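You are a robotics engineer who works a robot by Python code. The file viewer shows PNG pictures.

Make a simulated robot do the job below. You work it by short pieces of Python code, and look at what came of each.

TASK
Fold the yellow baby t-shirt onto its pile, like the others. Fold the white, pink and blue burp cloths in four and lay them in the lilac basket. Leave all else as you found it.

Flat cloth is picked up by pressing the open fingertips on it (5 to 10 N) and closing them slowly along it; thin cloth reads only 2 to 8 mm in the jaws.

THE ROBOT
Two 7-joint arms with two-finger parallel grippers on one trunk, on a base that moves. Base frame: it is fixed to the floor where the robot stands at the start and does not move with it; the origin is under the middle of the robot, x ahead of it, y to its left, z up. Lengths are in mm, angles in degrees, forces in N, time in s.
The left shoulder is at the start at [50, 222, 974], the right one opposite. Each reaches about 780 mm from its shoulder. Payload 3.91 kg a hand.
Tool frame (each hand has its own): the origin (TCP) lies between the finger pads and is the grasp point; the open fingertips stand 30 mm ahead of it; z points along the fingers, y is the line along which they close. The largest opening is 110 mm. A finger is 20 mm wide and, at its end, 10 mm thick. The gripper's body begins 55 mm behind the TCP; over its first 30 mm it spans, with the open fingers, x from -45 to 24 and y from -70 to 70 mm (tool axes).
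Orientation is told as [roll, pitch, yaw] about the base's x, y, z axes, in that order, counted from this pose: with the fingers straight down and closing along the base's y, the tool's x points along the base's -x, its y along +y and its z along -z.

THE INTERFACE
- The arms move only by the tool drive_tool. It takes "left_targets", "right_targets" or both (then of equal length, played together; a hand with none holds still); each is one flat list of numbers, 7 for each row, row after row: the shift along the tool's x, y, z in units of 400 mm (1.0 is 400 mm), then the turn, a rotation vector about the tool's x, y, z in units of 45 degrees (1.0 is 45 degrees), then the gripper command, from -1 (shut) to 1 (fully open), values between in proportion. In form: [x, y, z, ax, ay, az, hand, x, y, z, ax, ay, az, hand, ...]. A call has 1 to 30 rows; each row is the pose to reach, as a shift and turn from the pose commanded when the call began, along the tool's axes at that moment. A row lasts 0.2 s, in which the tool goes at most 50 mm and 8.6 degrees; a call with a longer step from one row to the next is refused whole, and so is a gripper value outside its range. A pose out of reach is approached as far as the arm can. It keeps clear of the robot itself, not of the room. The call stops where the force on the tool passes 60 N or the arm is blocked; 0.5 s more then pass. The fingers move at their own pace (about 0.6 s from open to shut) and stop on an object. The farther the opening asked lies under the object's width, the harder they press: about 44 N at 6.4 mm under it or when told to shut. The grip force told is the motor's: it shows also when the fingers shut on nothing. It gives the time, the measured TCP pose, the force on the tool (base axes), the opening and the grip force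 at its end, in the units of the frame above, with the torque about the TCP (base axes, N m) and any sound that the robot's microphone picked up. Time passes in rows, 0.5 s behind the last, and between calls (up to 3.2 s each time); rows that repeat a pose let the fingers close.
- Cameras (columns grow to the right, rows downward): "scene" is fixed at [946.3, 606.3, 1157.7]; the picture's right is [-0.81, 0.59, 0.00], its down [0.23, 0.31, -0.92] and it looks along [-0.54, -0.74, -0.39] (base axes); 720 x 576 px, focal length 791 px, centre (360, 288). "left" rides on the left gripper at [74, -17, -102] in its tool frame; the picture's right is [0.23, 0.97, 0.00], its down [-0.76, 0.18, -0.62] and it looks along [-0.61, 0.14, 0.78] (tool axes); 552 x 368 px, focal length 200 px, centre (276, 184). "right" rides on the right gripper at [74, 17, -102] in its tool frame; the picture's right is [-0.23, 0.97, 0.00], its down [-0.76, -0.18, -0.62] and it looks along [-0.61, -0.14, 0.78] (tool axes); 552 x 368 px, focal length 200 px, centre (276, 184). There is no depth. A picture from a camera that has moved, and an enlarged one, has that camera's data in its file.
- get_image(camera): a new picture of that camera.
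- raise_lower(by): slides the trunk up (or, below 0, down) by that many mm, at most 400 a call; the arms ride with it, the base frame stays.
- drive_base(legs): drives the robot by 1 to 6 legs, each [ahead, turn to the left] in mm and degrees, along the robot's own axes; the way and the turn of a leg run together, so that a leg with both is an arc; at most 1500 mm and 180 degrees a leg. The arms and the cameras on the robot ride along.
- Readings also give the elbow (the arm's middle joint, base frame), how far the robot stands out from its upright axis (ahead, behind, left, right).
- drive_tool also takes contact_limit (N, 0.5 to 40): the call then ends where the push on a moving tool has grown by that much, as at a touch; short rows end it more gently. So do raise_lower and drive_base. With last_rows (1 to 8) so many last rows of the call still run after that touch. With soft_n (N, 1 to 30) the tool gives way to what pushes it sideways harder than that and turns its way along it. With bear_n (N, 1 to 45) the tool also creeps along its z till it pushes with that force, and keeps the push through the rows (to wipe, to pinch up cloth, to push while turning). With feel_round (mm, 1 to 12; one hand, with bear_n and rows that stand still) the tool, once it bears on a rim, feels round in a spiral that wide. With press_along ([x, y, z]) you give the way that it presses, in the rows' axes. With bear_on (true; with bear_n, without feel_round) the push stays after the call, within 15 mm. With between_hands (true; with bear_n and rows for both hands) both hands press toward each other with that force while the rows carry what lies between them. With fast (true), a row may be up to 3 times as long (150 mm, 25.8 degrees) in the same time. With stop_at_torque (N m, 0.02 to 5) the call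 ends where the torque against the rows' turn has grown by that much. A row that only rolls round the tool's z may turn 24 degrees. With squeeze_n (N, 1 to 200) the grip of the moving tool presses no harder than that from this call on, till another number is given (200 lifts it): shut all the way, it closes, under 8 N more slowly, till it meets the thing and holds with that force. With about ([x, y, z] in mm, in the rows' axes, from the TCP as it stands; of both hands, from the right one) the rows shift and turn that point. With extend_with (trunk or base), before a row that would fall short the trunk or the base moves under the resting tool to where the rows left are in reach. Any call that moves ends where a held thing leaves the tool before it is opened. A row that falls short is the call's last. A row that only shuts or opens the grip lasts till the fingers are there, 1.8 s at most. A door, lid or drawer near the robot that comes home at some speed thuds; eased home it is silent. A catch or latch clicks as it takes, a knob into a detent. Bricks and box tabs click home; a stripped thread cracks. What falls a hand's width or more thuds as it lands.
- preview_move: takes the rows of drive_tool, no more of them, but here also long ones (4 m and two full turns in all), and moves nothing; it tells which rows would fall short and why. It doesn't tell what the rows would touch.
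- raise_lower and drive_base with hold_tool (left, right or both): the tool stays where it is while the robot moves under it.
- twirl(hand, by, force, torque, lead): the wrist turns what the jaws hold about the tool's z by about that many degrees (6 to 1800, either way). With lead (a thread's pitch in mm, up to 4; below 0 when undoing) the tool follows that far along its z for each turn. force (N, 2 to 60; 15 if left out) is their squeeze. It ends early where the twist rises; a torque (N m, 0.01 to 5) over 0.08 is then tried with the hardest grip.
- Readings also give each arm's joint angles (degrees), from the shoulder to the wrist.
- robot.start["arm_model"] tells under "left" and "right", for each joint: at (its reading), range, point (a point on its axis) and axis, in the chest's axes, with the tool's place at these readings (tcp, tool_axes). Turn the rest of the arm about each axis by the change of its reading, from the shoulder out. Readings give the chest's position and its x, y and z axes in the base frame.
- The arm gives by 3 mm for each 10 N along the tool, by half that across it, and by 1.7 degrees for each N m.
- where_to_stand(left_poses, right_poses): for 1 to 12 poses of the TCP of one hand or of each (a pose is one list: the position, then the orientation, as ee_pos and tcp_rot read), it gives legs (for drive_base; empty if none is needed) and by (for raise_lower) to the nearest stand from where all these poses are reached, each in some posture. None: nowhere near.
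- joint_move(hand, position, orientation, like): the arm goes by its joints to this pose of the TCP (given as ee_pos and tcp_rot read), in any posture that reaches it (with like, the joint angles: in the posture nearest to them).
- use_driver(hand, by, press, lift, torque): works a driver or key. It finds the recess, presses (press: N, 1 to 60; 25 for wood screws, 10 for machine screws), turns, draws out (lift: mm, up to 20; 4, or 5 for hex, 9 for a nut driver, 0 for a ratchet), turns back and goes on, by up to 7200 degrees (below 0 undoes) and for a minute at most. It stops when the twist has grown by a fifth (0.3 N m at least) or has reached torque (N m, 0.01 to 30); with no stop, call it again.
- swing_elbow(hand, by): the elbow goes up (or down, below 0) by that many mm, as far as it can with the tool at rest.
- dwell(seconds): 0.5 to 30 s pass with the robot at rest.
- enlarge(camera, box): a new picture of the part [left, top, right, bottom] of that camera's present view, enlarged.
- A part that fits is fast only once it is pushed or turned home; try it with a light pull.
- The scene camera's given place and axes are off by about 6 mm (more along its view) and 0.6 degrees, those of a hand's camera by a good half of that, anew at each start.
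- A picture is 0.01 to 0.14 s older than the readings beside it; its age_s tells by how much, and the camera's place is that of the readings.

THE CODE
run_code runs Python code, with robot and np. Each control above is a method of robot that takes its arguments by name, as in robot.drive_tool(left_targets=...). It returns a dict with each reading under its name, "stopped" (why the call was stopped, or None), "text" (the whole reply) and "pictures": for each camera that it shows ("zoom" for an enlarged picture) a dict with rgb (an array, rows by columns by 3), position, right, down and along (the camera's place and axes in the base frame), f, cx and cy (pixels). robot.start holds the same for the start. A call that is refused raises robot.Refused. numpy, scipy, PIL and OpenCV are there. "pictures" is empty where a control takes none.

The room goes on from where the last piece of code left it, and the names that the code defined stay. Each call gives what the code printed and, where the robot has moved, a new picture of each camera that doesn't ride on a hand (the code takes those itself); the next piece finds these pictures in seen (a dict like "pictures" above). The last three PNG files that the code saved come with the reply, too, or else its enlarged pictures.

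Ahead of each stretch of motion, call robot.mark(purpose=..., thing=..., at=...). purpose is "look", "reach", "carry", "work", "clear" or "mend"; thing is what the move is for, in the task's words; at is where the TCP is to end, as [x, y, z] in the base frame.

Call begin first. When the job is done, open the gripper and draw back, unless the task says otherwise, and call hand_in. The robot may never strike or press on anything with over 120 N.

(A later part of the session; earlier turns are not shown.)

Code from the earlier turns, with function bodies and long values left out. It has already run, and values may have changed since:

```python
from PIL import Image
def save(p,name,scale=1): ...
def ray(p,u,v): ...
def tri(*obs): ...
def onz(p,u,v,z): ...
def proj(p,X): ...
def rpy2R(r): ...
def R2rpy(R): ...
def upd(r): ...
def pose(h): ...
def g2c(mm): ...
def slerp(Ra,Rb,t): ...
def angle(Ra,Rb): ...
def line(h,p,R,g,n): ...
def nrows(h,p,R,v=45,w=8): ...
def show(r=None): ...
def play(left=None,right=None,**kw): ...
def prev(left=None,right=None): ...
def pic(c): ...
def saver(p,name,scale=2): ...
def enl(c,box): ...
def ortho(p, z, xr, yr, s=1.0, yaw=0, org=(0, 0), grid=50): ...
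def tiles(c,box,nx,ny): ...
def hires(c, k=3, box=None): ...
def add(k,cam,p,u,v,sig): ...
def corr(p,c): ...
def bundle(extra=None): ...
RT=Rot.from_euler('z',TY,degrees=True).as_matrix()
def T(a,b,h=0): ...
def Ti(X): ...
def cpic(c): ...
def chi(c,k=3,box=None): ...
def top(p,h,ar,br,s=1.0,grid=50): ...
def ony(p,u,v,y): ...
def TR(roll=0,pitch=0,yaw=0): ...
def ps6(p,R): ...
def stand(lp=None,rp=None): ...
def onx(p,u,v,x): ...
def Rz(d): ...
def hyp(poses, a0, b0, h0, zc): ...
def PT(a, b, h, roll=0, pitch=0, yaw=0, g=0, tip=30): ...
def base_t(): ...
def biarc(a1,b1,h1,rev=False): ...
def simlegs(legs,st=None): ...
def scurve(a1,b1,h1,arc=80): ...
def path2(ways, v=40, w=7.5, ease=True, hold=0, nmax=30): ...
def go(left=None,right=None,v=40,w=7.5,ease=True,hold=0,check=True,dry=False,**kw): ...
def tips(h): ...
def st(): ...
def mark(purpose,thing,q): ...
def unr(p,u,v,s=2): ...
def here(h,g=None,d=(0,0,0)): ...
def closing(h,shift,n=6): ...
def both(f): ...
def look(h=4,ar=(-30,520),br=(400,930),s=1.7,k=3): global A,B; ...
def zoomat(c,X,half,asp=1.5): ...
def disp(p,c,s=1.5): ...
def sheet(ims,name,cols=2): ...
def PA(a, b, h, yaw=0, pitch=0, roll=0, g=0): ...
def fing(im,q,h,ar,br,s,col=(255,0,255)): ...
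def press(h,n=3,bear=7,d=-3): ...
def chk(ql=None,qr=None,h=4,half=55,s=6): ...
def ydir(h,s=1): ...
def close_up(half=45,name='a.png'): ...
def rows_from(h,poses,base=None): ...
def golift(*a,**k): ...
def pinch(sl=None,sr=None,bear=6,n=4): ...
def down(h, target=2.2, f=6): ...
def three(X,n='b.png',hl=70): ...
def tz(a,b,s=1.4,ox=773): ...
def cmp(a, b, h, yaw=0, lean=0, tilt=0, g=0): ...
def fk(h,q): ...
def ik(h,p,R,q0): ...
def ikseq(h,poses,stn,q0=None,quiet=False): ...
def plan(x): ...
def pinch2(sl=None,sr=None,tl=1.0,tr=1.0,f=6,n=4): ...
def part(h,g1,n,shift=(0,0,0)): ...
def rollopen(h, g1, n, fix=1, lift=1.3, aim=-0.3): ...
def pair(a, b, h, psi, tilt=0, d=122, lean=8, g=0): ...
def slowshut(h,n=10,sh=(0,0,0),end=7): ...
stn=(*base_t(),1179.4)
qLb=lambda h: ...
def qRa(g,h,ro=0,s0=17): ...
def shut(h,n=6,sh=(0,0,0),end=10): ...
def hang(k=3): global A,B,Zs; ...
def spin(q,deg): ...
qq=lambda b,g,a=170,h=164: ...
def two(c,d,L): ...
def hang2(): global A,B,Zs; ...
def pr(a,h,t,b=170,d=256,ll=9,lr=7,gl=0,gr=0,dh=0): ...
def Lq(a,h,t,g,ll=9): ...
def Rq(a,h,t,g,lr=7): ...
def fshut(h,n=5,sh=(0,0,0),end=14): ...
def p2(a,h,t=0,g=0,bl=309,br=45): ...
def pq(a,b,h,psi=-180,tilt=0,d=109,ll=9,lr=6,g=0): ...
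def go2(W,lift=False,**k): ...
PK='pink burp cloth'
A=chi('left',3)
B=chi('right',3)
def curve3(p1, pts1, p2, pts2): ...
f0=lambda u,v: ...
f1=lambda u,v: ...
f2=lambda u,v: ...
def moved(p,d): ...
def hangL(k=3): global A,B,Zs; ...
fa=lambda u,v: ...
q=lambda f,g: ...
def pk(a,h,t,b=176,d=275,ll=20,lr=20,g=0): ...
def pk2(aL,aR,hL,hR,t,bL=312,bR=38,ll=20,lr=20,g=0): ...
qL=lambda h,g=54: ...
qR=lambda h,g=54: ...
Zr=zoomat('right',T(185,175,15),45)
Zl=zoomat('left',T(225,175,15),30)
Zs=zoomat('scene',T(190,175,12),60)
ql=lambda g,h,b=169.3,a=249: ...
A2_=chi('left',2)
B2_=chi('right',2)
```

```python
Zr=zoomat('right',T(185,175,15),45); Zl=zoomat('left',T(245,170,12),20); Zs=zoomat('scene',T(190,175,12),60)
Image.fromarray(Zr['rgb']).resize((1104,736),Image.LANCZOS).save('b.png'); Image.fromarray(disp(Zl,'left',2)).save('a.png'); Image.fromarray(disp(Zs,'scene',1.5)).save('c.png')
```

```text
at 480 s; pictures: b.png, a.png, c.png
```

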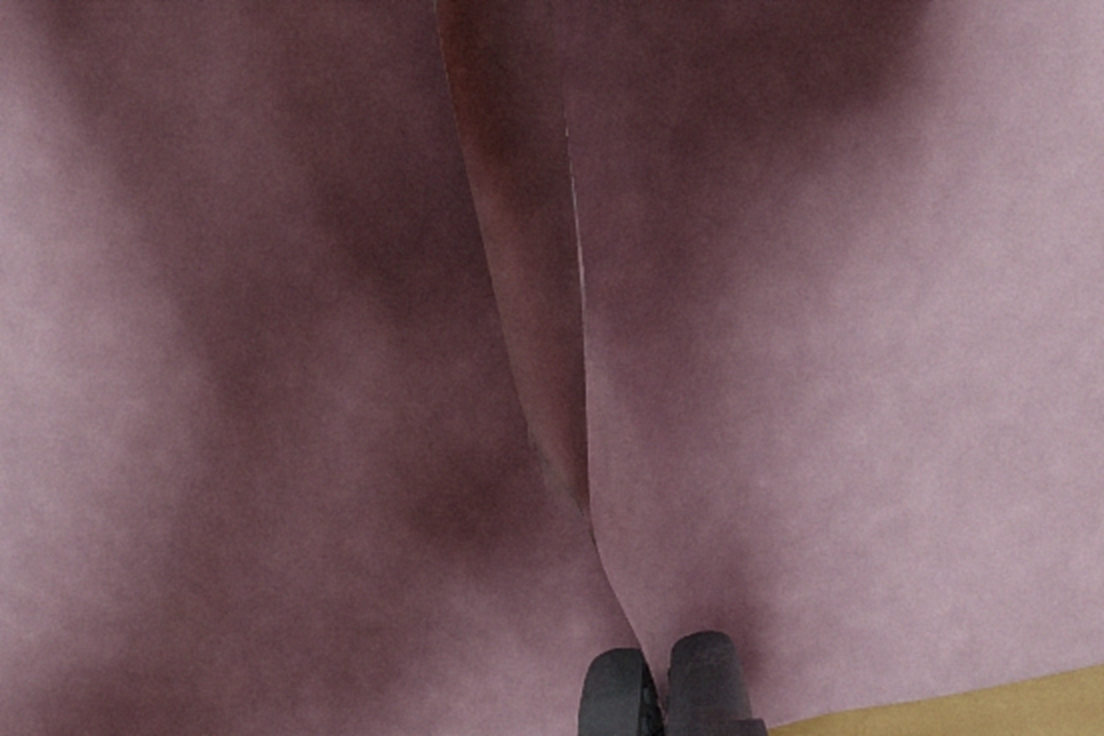

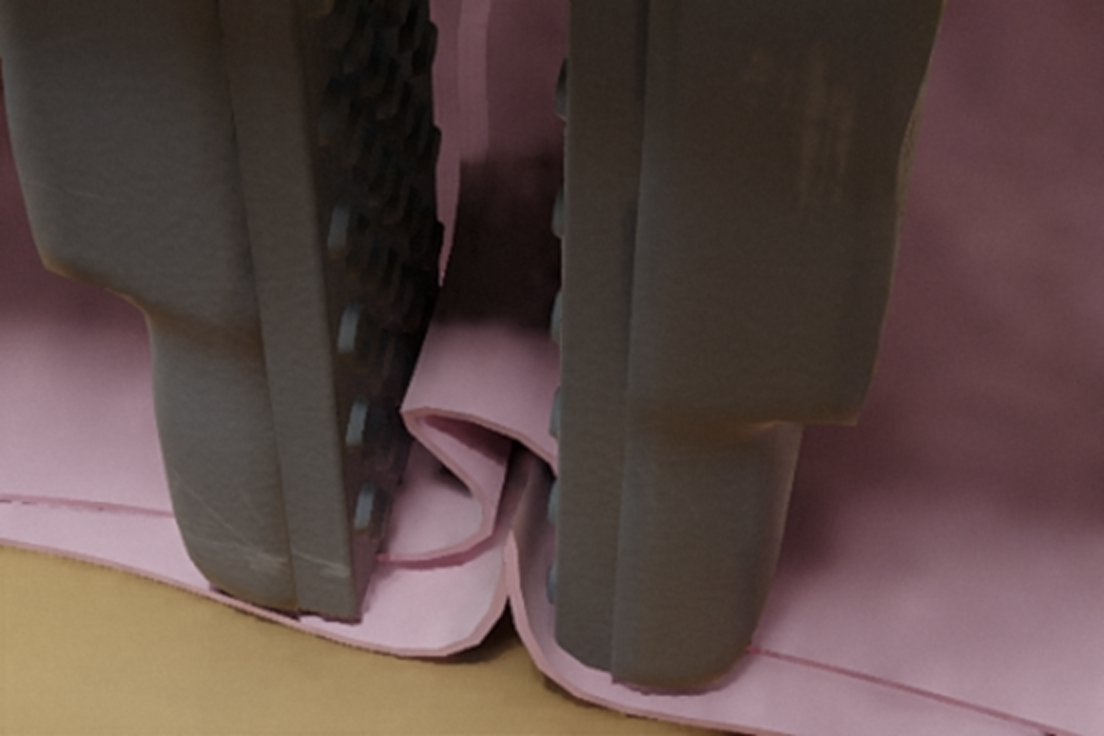

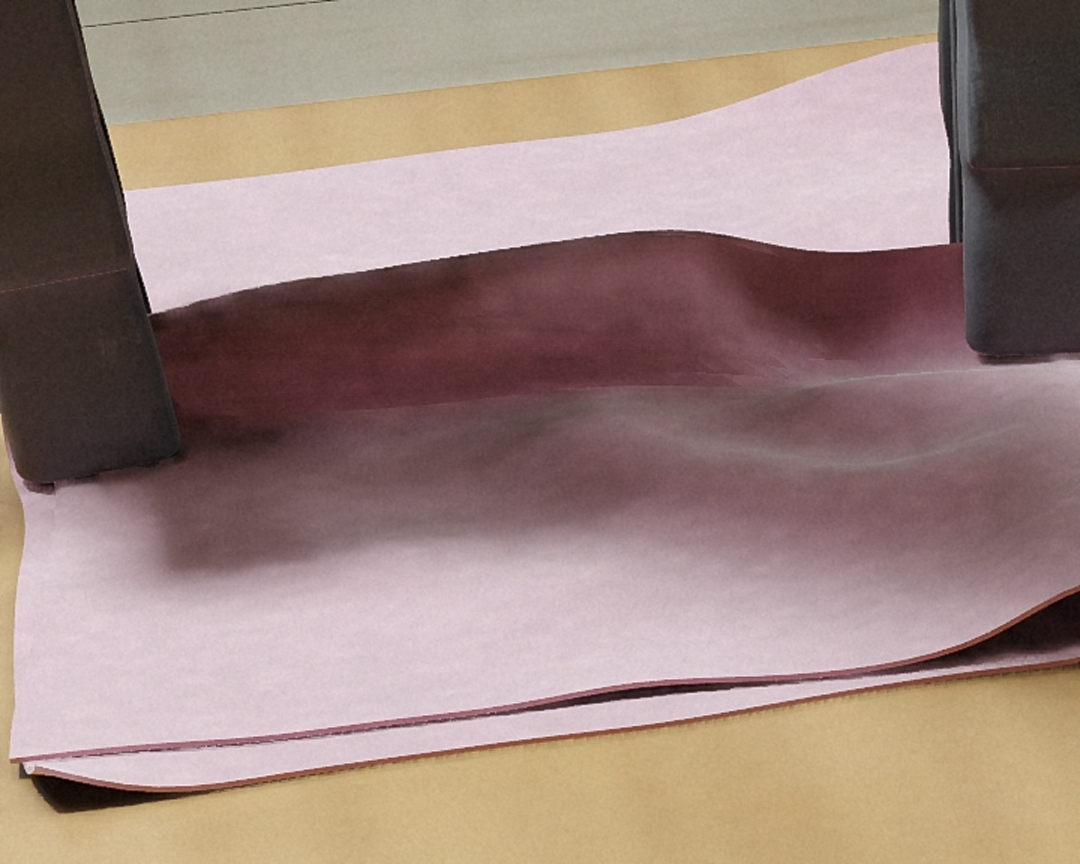

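```python
ql=lambda g,h,a,le,b=171:PA(a,b,h,-180,le,0,g); qr=lambda h,le:PA(124.3,172.8,h,-180,le,0,0)
play(left=[ql(18,4.5,250,-4,170),ql(20,5,240,-6,170),ql(20,5,227,-8),ql(20,4.5,217,-10),ql(20,3.8,216,-10),ql(0,3.8,216,-10),ql(0,3.8,216,-10)],
     right=[qr(2,6),qr(2.6,8),qr(3,11),qr(3.4,13),qr(3.4,13),qr(3.4,13),qr(3.4,13)]); st()
Zl=zoomat('left',T(235,170,12),30); Zs=zoomat('scene',T(190,175,12),70)
Image.fromarray(disp(Zl,'left',2)).save('a.png'); Image.fromarray(disp(Zs,'scene',1.5)).save('c.png')
```

```text
left tip [215.3 171.2   3.4] rpy [  -0.3  -10.1 -179.8] F [0.8, 0.7, 5.6] open 7.4 gf 30.8 J [70, 20, -88, 83, 80, -88, -120]
right tip [124.2 172.9   3.3] rpy [-1.000e-01  1.280e+01 -1.799e+02] F [1.0, 0.4, 6.6] open 3.1 gf 16.1 J [98, -10, -125, 102, -103, 59, 119]
t 481.7 chest z 1179.8
at 482 s; pictures: scene, a.png, c.png
```

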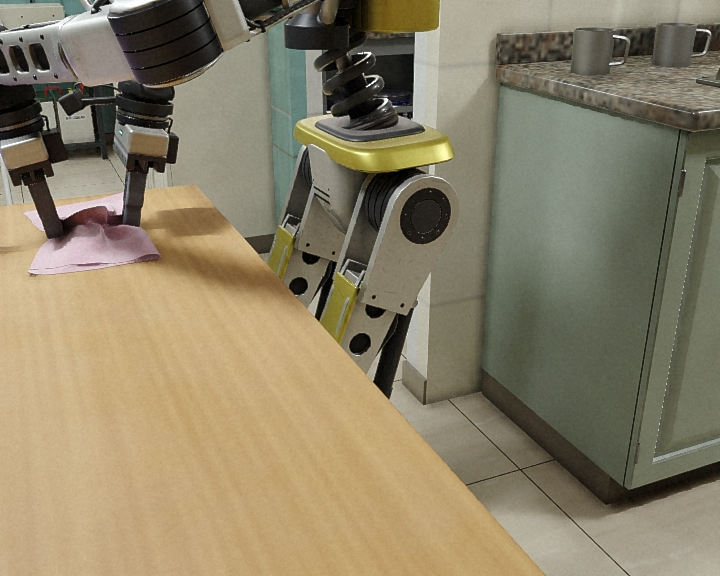

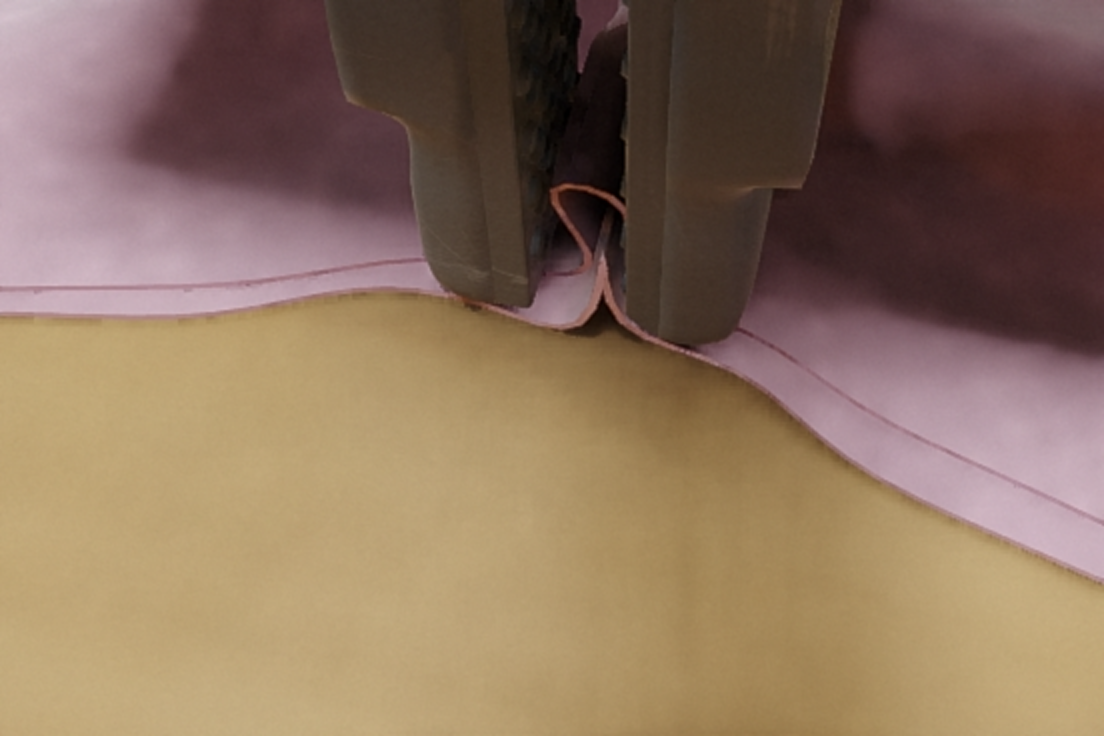

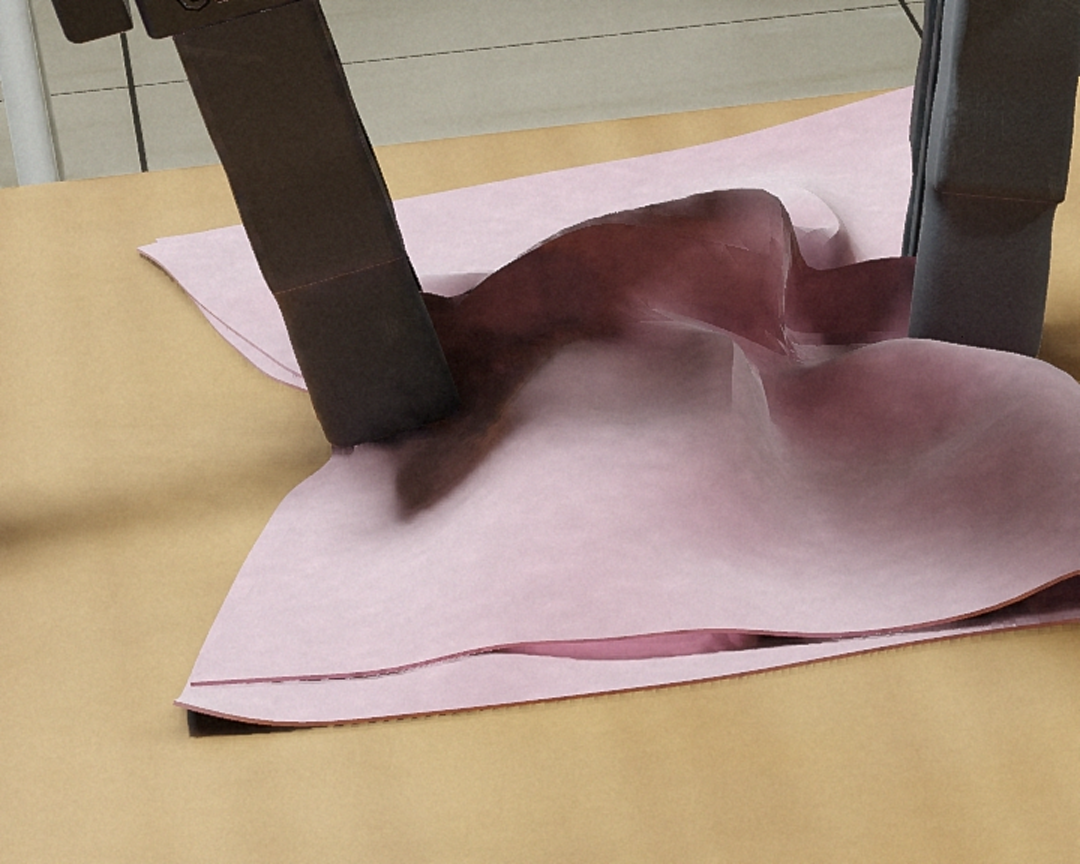

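```python
mark('mend',PK,ql(0,6,249,-5))
golift(left=[ql(0,6.5,225,-9),ql(0,7,250,-5)],right=[qr(4,10),qr(4,5)],v=12,w=4,check=False); st()
play(left=[here('left',16),here('left',0),here('left',0)]); st()
Zl=zoomat('left',T(245,170,14),26); Zs=zoomat('scene',T(190,175,12),90)
Image.fromarray(disp(Zl,'left',2)).save('a.png'); Image.fromarray(disp(Zs,'scene',1.5)).save('c.png')
```

```text
left tip [248.9 170.5   6. ] rpy [ 1.000e-01 -5.400e+00  1.798e+02] F [-1.9, 1.0, -1.3] open 3.1 gf 11.9 J [71, 18, -88, 79, 78, -86, -122]
right tip [126.1 172.1   4.8] rpy [  0.    5.3 180. ] F [5.4, 0.4, 0.3] open 3.1 gf 17.3 J [96, -6, -122, 98, -94, 58, 108]
t 482.9 chest z 1179.8
left tip [250.4 170.4   6.2] rpy [ 1.000e-01 -5.300e+00  1.799e+02] F [0.3, -0.1, -1.2] open 2.8 gf 43.9 J [71, 18, -88, 78, 78, -86, -123]
right tip [124.7 172.4   4.5] rpy [   0.     5.2 -179.9] F [2.2, 0.3, 0.3] open 3.1 gf 16.4 J [96, -6, -122, 98, -94, 58, 108]
t 484.1 chest z 1179.8
at 484 s; pictures: scene, a.png, c.png
```

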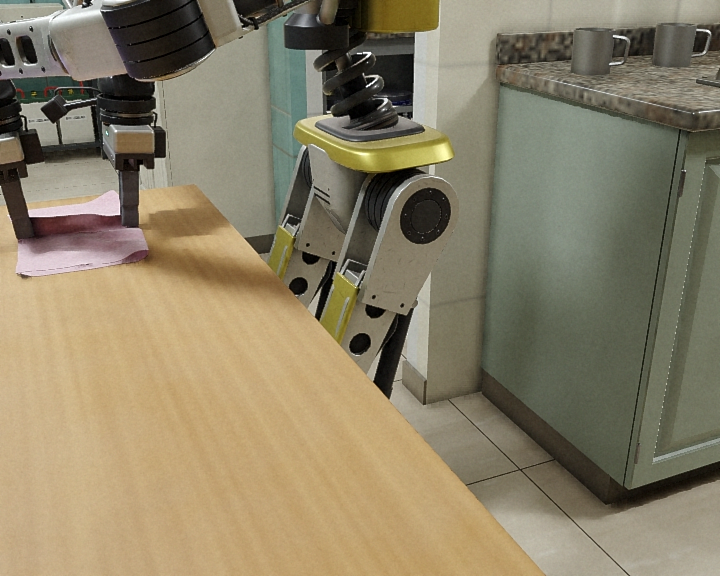

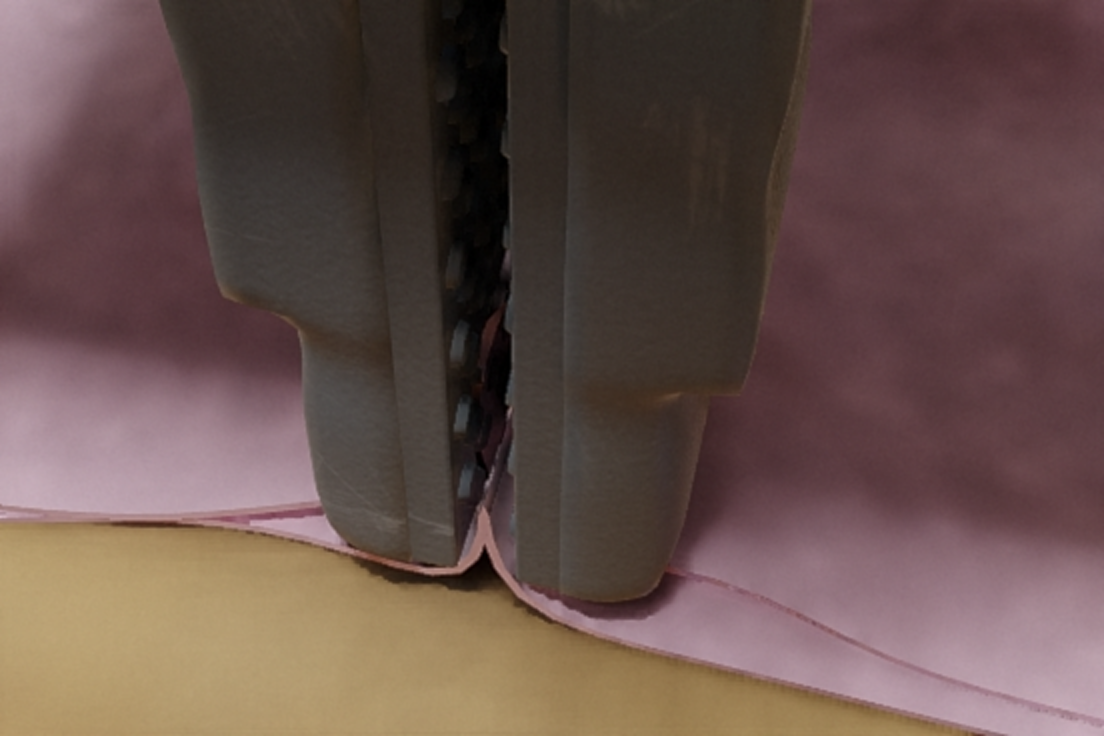

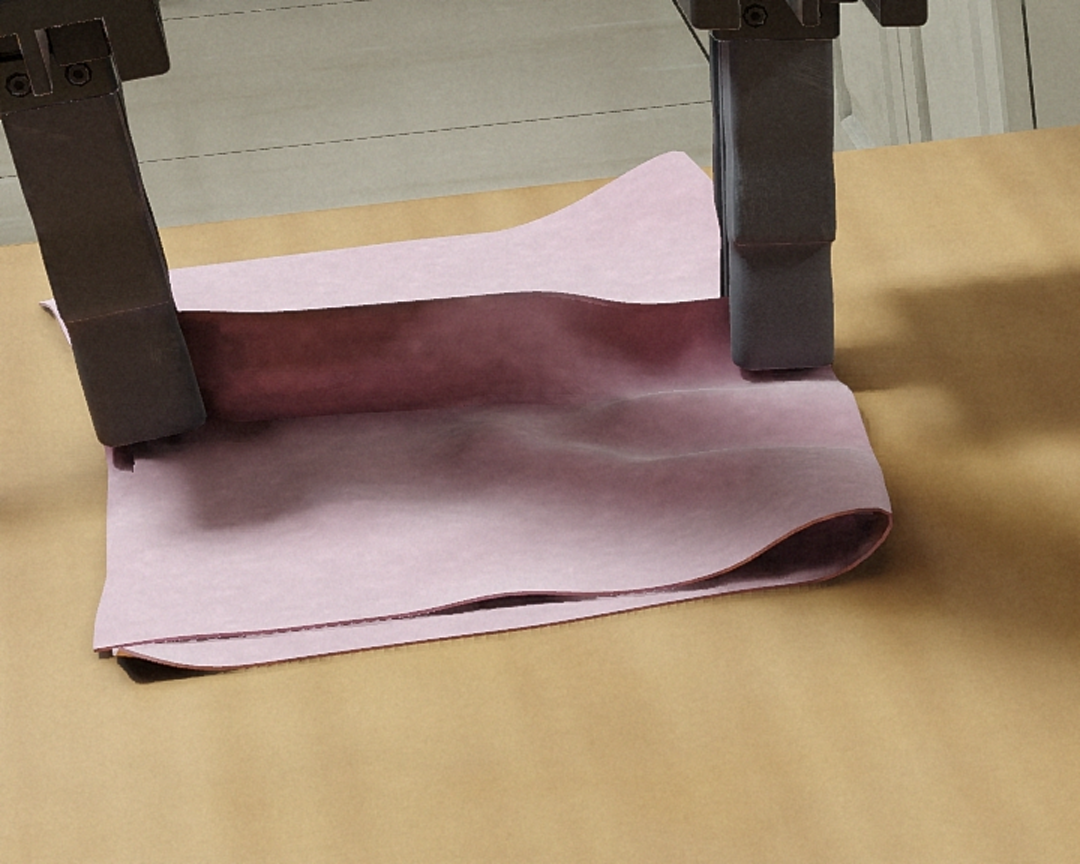

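```python
st()
D=dict(d=125,ll=5,lr=5)
W=[pq(187.5,171,40,-180,0,**D),pq(187.5,171,175,-180,0,**D)]
mark('work',PK,W[-1][1])
go2(W,lift=True,v=25,w=6); st(); hang2()
```

```text
left tip [250.4 170.4   6.2] rpy [ 1.000e-01 -5.300e+00  1.799e+02] F [0.3, -0.1, -1.2] open 2.8 gf 43.9 J [71, 18, -88, 78, 78, -86, -123]
right tip [124.7 172.4   4.5] rpy [   0.     5.2 -179.9] F [2.2, 0.3, 0.3] open 3.1 gf 16.4 J [96, -6, -122, 98, -94, 58, 108]
t 484.1 chest z 1179.8
left tip [249.  171.4 176.3] rpy [  0.3  -4.9 179.8] F [-0.6, -0.3, -1.0] open 2.8 gf 43.5 J [87, 20, -79, 85, 91, -102, -118]
right tip [124.5 171.1 174.7] rpy [  0.    4.9 180. ] F [0.9, -0.2, 0.6] open 3.1 gf 16.4 J [113, 2, -104, 104, -75, 74, 101]
t 486.3 chest z 1179.9
at 488 s; pictures: scene, b.png, a.png, c.png
```

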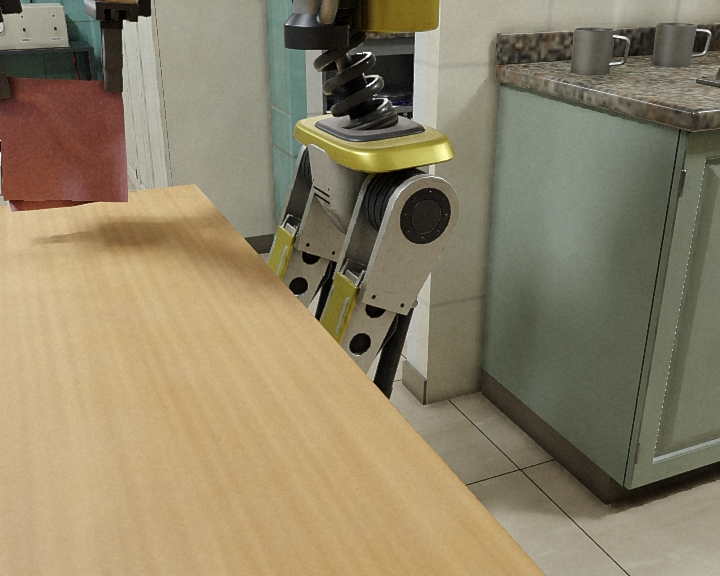

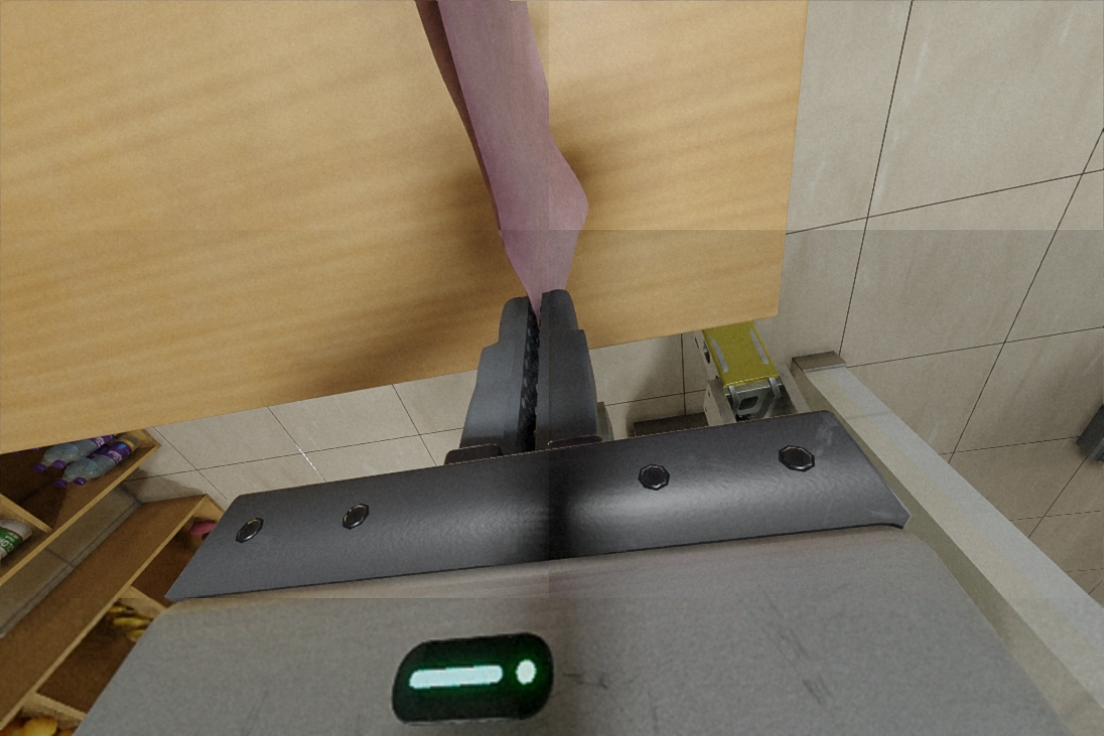

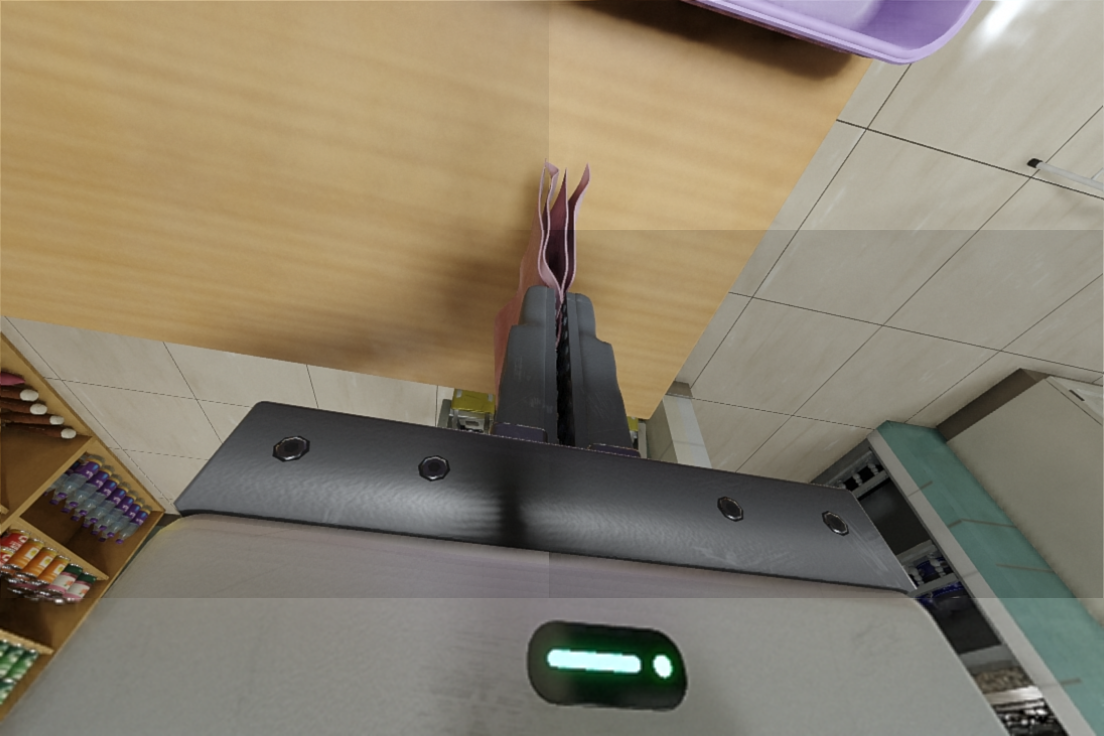

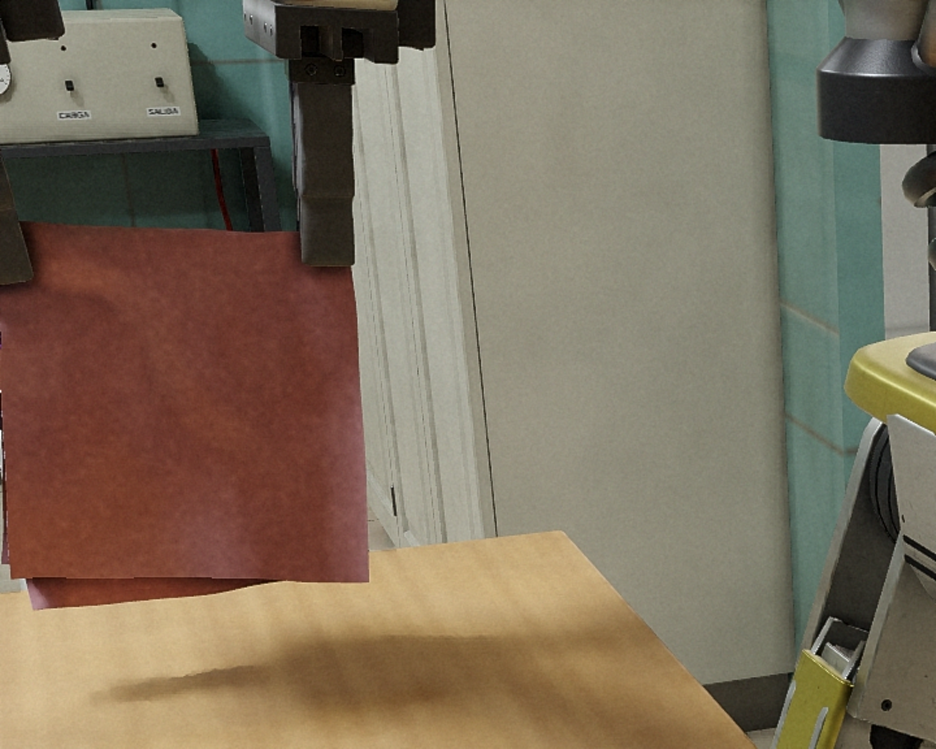

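```python
W1=[pq(225,175,235,-165,5,**D),pq(320,160,254,-130,18,**D),pq(445,142,250,-97,39,**D),pq(515,140,225,-90,48,**D),pq(526,140,185,-90,48,**D)]
for h,i in(('left',0),('right',1)): ikseq(h,[w[i] for w in W1],stn)
go2(W1,dry=True)
# hanging length
for u,v in((368,582),(10,578),(33,610),(350,266)):
    o,d=ray(Zs,u/1.3,v/1.3); t=Ti(o); dd=RT.T@d; s=(171-t[1])/dd[1]; print((t+s*dd).round())
```

```text
left 0 [285. 191. 236.] [ 103   21  -92   79  102  -94 -110] 
  left 1 [360. 208. 254.] [106  22 -95  73  95 -83 -82] 
  left 2 [453. 204. 250.] [ 99  22 -93  72  72 -64 -46] 
  left 3 [515. 202. 226.] [ 92  16 -92  59  61 -52 -41] 
  left 4 [526. 202. 186.] [ 87  14 -91  54  58 -48 -42] 
  right 0 [165. 159. 234.] [ 117    7 -100  101  -74   79   79] 
  right 1 [280. 112. 254.] [ 115   16 -102   95  -86   76   31] 
  right 2 [437.  80. 250.] [ 108   16 -106   76 -106   61  -14] 
  right 3 [515.  78. 224.] [  99   10 -106   58 -115   51  -27] 
  right 4 [526.  78. 184.] [  93    8 -105   52 -118   48  -27] 
PREVIEW (19 rows): every row is in reach
[125. 171.  35.]
[269. 171.  55.]
[263. 171.  40.]
[117. 171. 173.]
at 488 s; pictures: scene
```

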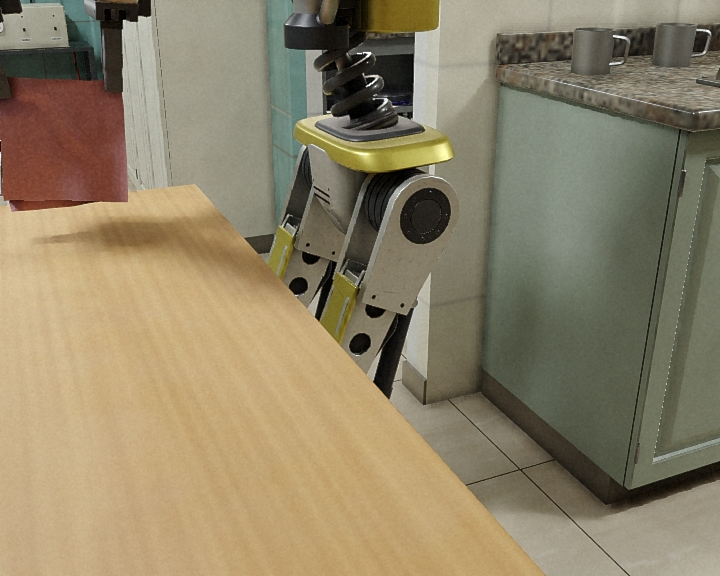

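```python
mark('carry',PK,W1[-1][1])
go2(W1,v=40,w=7); st(); hang2()
```

```text
left tip [525.5 202.8 184.4] rpy [ 48.1  -2.9 -93.6] F [1.0, 1.4, -2.2] open 2.5 gf 44.1 J [82, 14, -81, 55, 50, -52, -45]
right tip [526.4  78.  183.4] rpy [ 48.1   3.1 -86.4] F [-1.7, 1.3, 2.5] open 3.1 gf 16.2 J [97, 6, -112, 53, -113, 45, -24]
t 492.3 chest z 1179.8
at 494 s; pictures: scene, b.png, a.png, c.png
```

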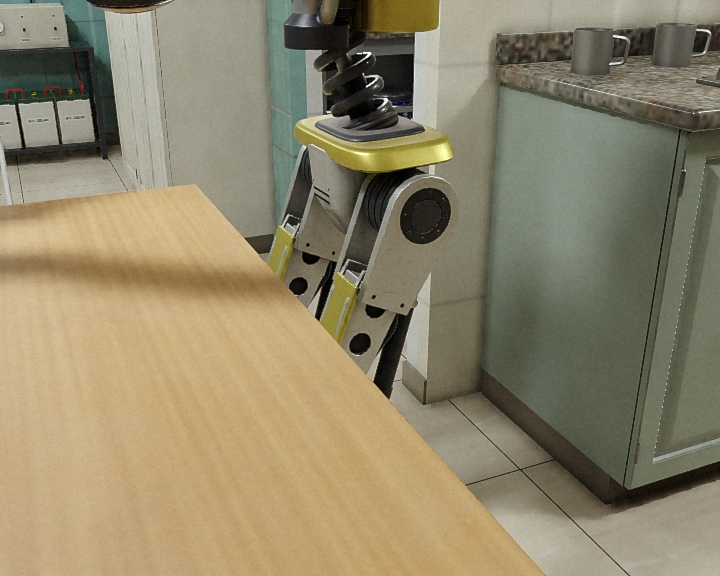

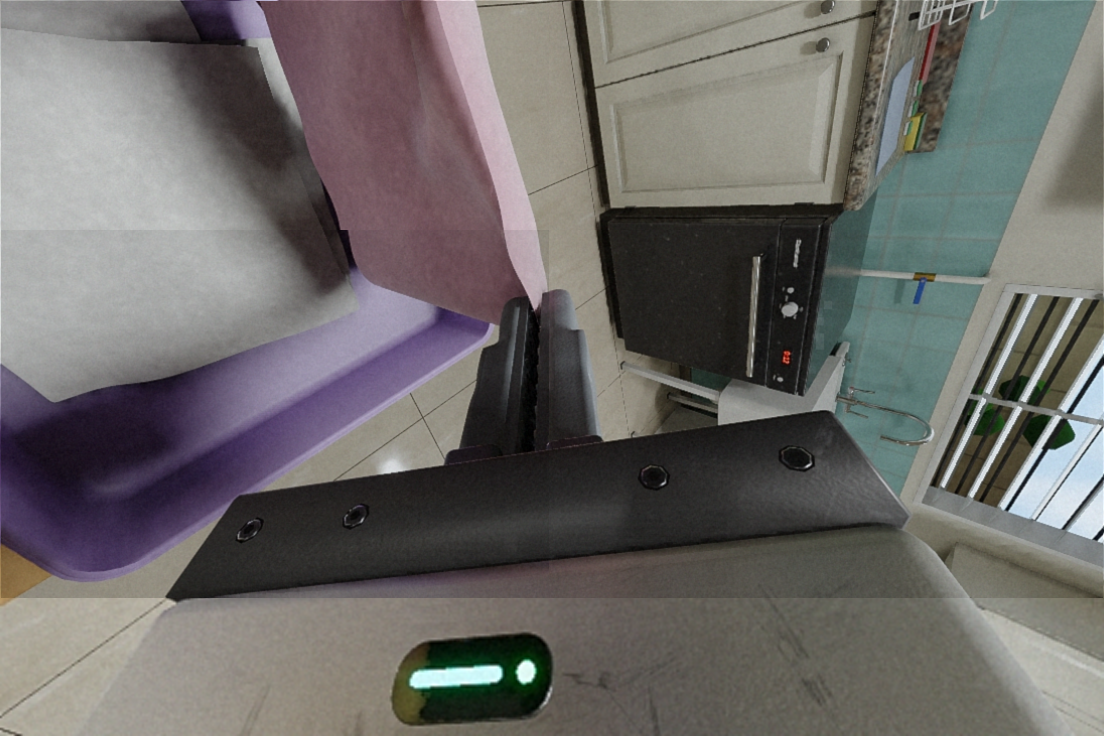

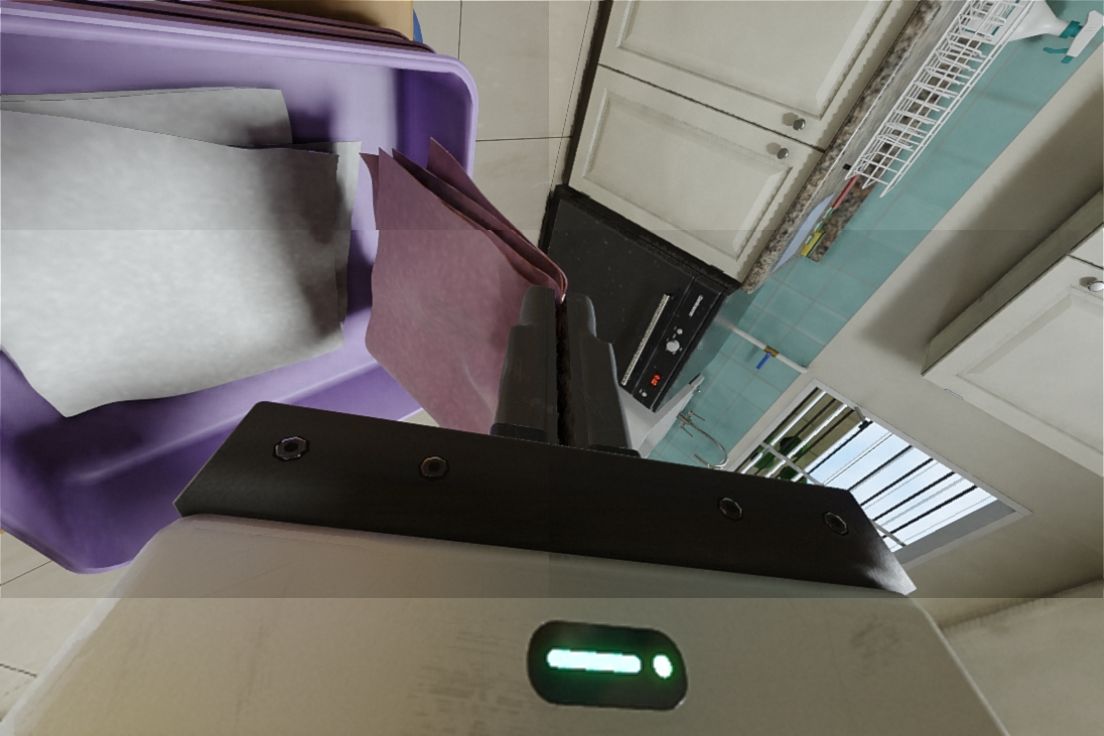

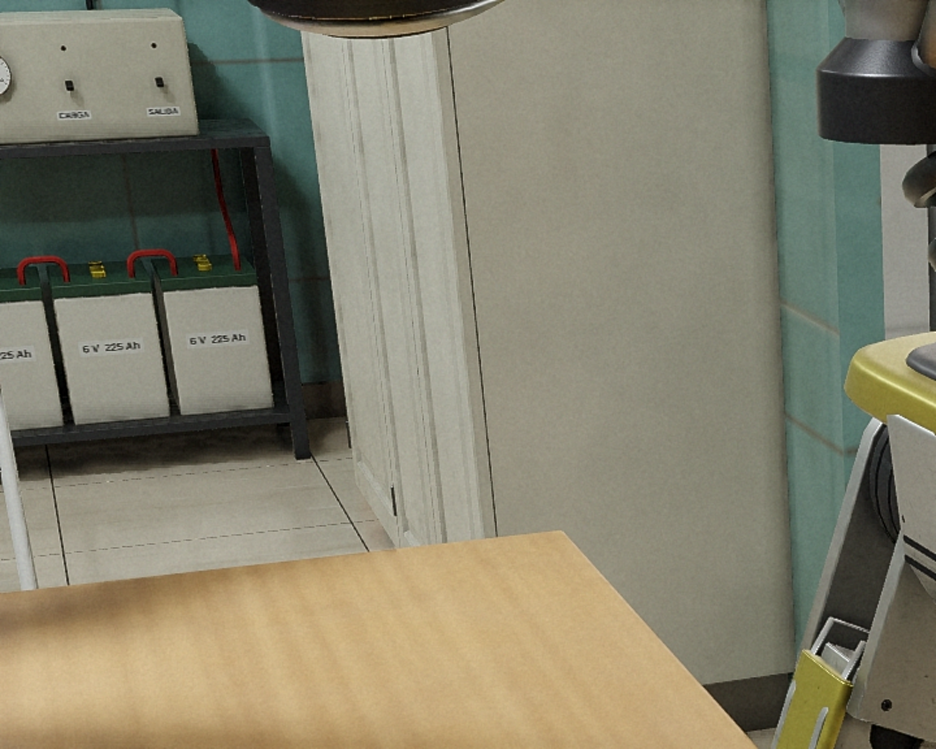

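```python
x,e=tri((A,365,345),(B,366,280)); print(Ti(x),e)
for u,v in((362,155),(380,150),(392,150),(432,138)):
    o,d=ray(A,u,v); t=Ti(o); dd=RT.T@d
    print([ (t+(h-t[2])/dd[2]*dd).round().tolist() for h in(45,55,65)])
for nm,P_,pts in(('A',A,[(360,143),(342,345),(68,415),(281,90)]),('B',B,[(357,305),(52,402),(258,46),(270,40)])):
    for u,v in pts:
        o,d=ray(P_,u,v); t=Ti(o); dd=RT.T@d; print(nm,(u,v),(t+(8-t[2])/dd[2]*dd).round())
```

```text
[515.2  79.2  38.8] [0.2, 0.2]
[[523.0, 209.0, 45.0], [518.0, 213.0, 55.0], [513.0, 217.0, 65.0]]
[[533.0, 211.0, 45.0], [527.0, 215.0, 55.0], [522.0, 218.0, 65.0]]
[[540.0, 211.0, 45.0], [534.0, 214.0, 55.0], [528.0, 218.0, 65.0]]
[[564.0, 216.0, 45.0], [557.0, 219.0, 55.0], [550.0, 223.0, 65.0]]
A (360, 143) [541. 202.   8.]
A (342, 345) [512.  58.   8.]
A (68, 415) [370.  76.   8.]
A (281, 90) [504. 227.   8.]
B (357, 305) [512.  59.   8.]
B (52, 402) [370.  80.   8.]
B (258, 46) [529. 197.   8.]
B (270, 40) [536. 199.   8.]
at 494 s; pictures: none, as the robot has not moved
```

```python
W2=[pq(521,139,154,-90,46,**D),pq(501,139,127,-90,42,**D),pq(470,139,98,-90,36,**D),pq(436,139,64,-90,28,**D),pq(411,139,37,-90,18,**D),pq(397,139,24,-90,10,**D)]
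mark('carry',PK,W2[-1][1])
go2(W2,v=30,w=6); st(); hang2()
```

```text
left tip [398.2 200.9  25.2] rpy [ 10.   -5.3 -90.8] F [1.1, 0.4, -0.2] open 2.5 gf 44.3 J [73, 12, -80, 50, 72, -73, -55]
right tip [397.1  76.6  24.1] rpy [  9.9   5.  -88.9] F [1.3, 0.1, 2.0] open 3.1 gf 16.1 J [84, 6, -107, 49, -86, 62, -44]
t 496.6 chest z 1179.7
at 497 s; pictures: scene, b.png, a.png, c.png
```

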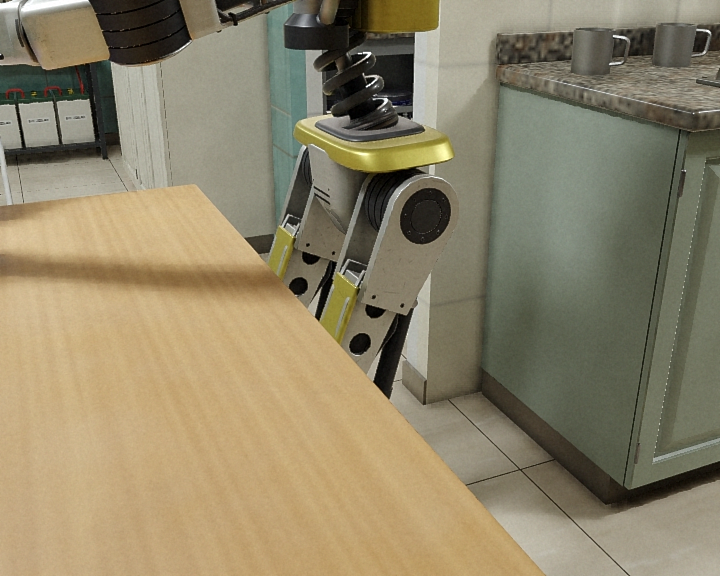

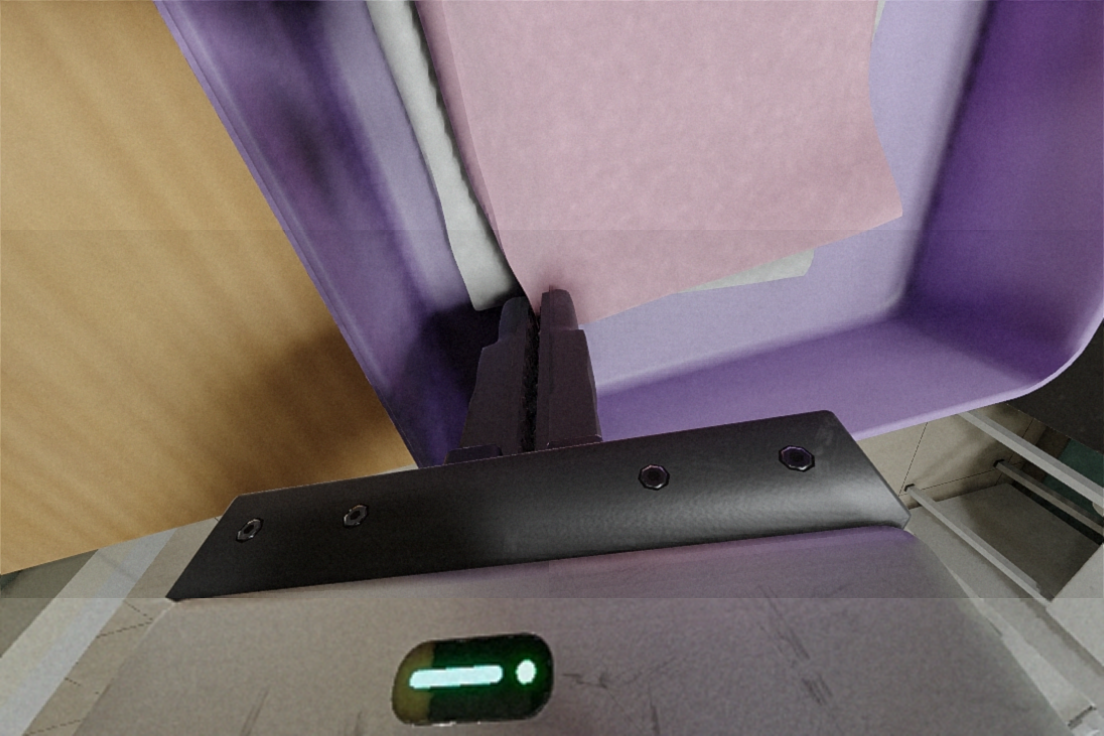

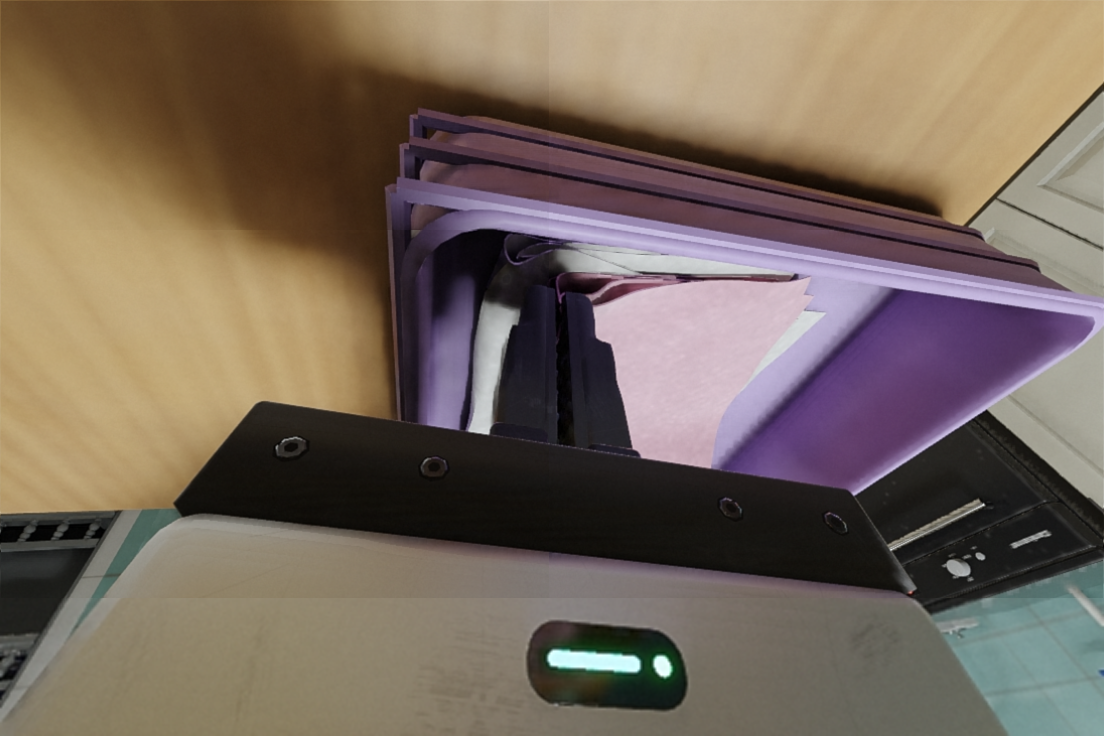

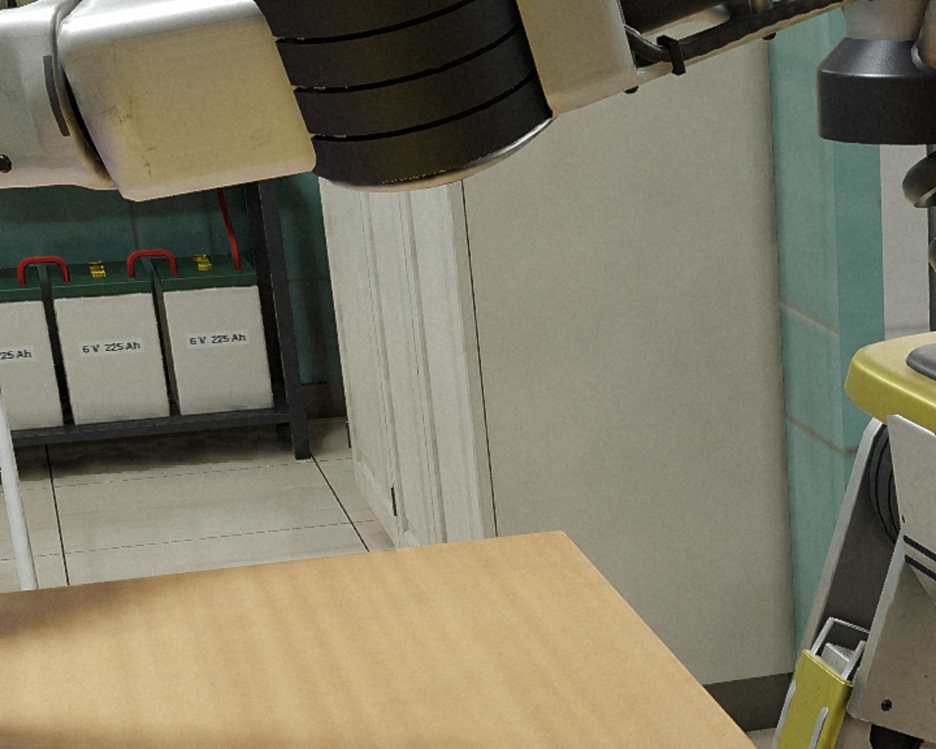

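```python
Wr=[pq(396,139,25,-90,8,g=12,**D),pq(392,139,28,-90,6,g=24,**D),pq(388,139,36,-90,4,g=30,**D),pq(386,139,54,-90,4,g=30,**D),pq(384,139,82,-90,4,g=30,**D),pq(382,141,115,-90,5,g=30,**D),pq(380,143,140,-90,6,g=30,**D)]
mark('clear',PK,Wr[-1][1])
play(left=[w[0] for w in Wr],right=[w[1] for w in Wr]); st()
A=chi('left',2); B=chi('right',2)
sheet([top(A,12,(320,600),(0,280),2.4),top(B,12,(320,600),(0,280),2.4)],'a.png'); Image.fromarray(A['rgb']).save('b.png'); Image.fromarray(B['rgb']).save('c.png')
```

```text
left tip [379.4 205.5 140.5] rpy [  6.1  -4.6 -90.5] F [0.8, 1.4, -1.5] open 30.1 gf 0.0 J [84, 16, -78, 59, 79, -88, -51]
right tip [379.7  79.9 139.5] rpy [  5.9   5.2 -89.7] F [0.2, 1.2, 2.3] open 29.4 gf 0.0 J [96, 9, -102, 56, -80, 76, -41]
t 498.6 chest z 1179.8
at 499 s; pictures: scene, a.png, b.png, c.png
```

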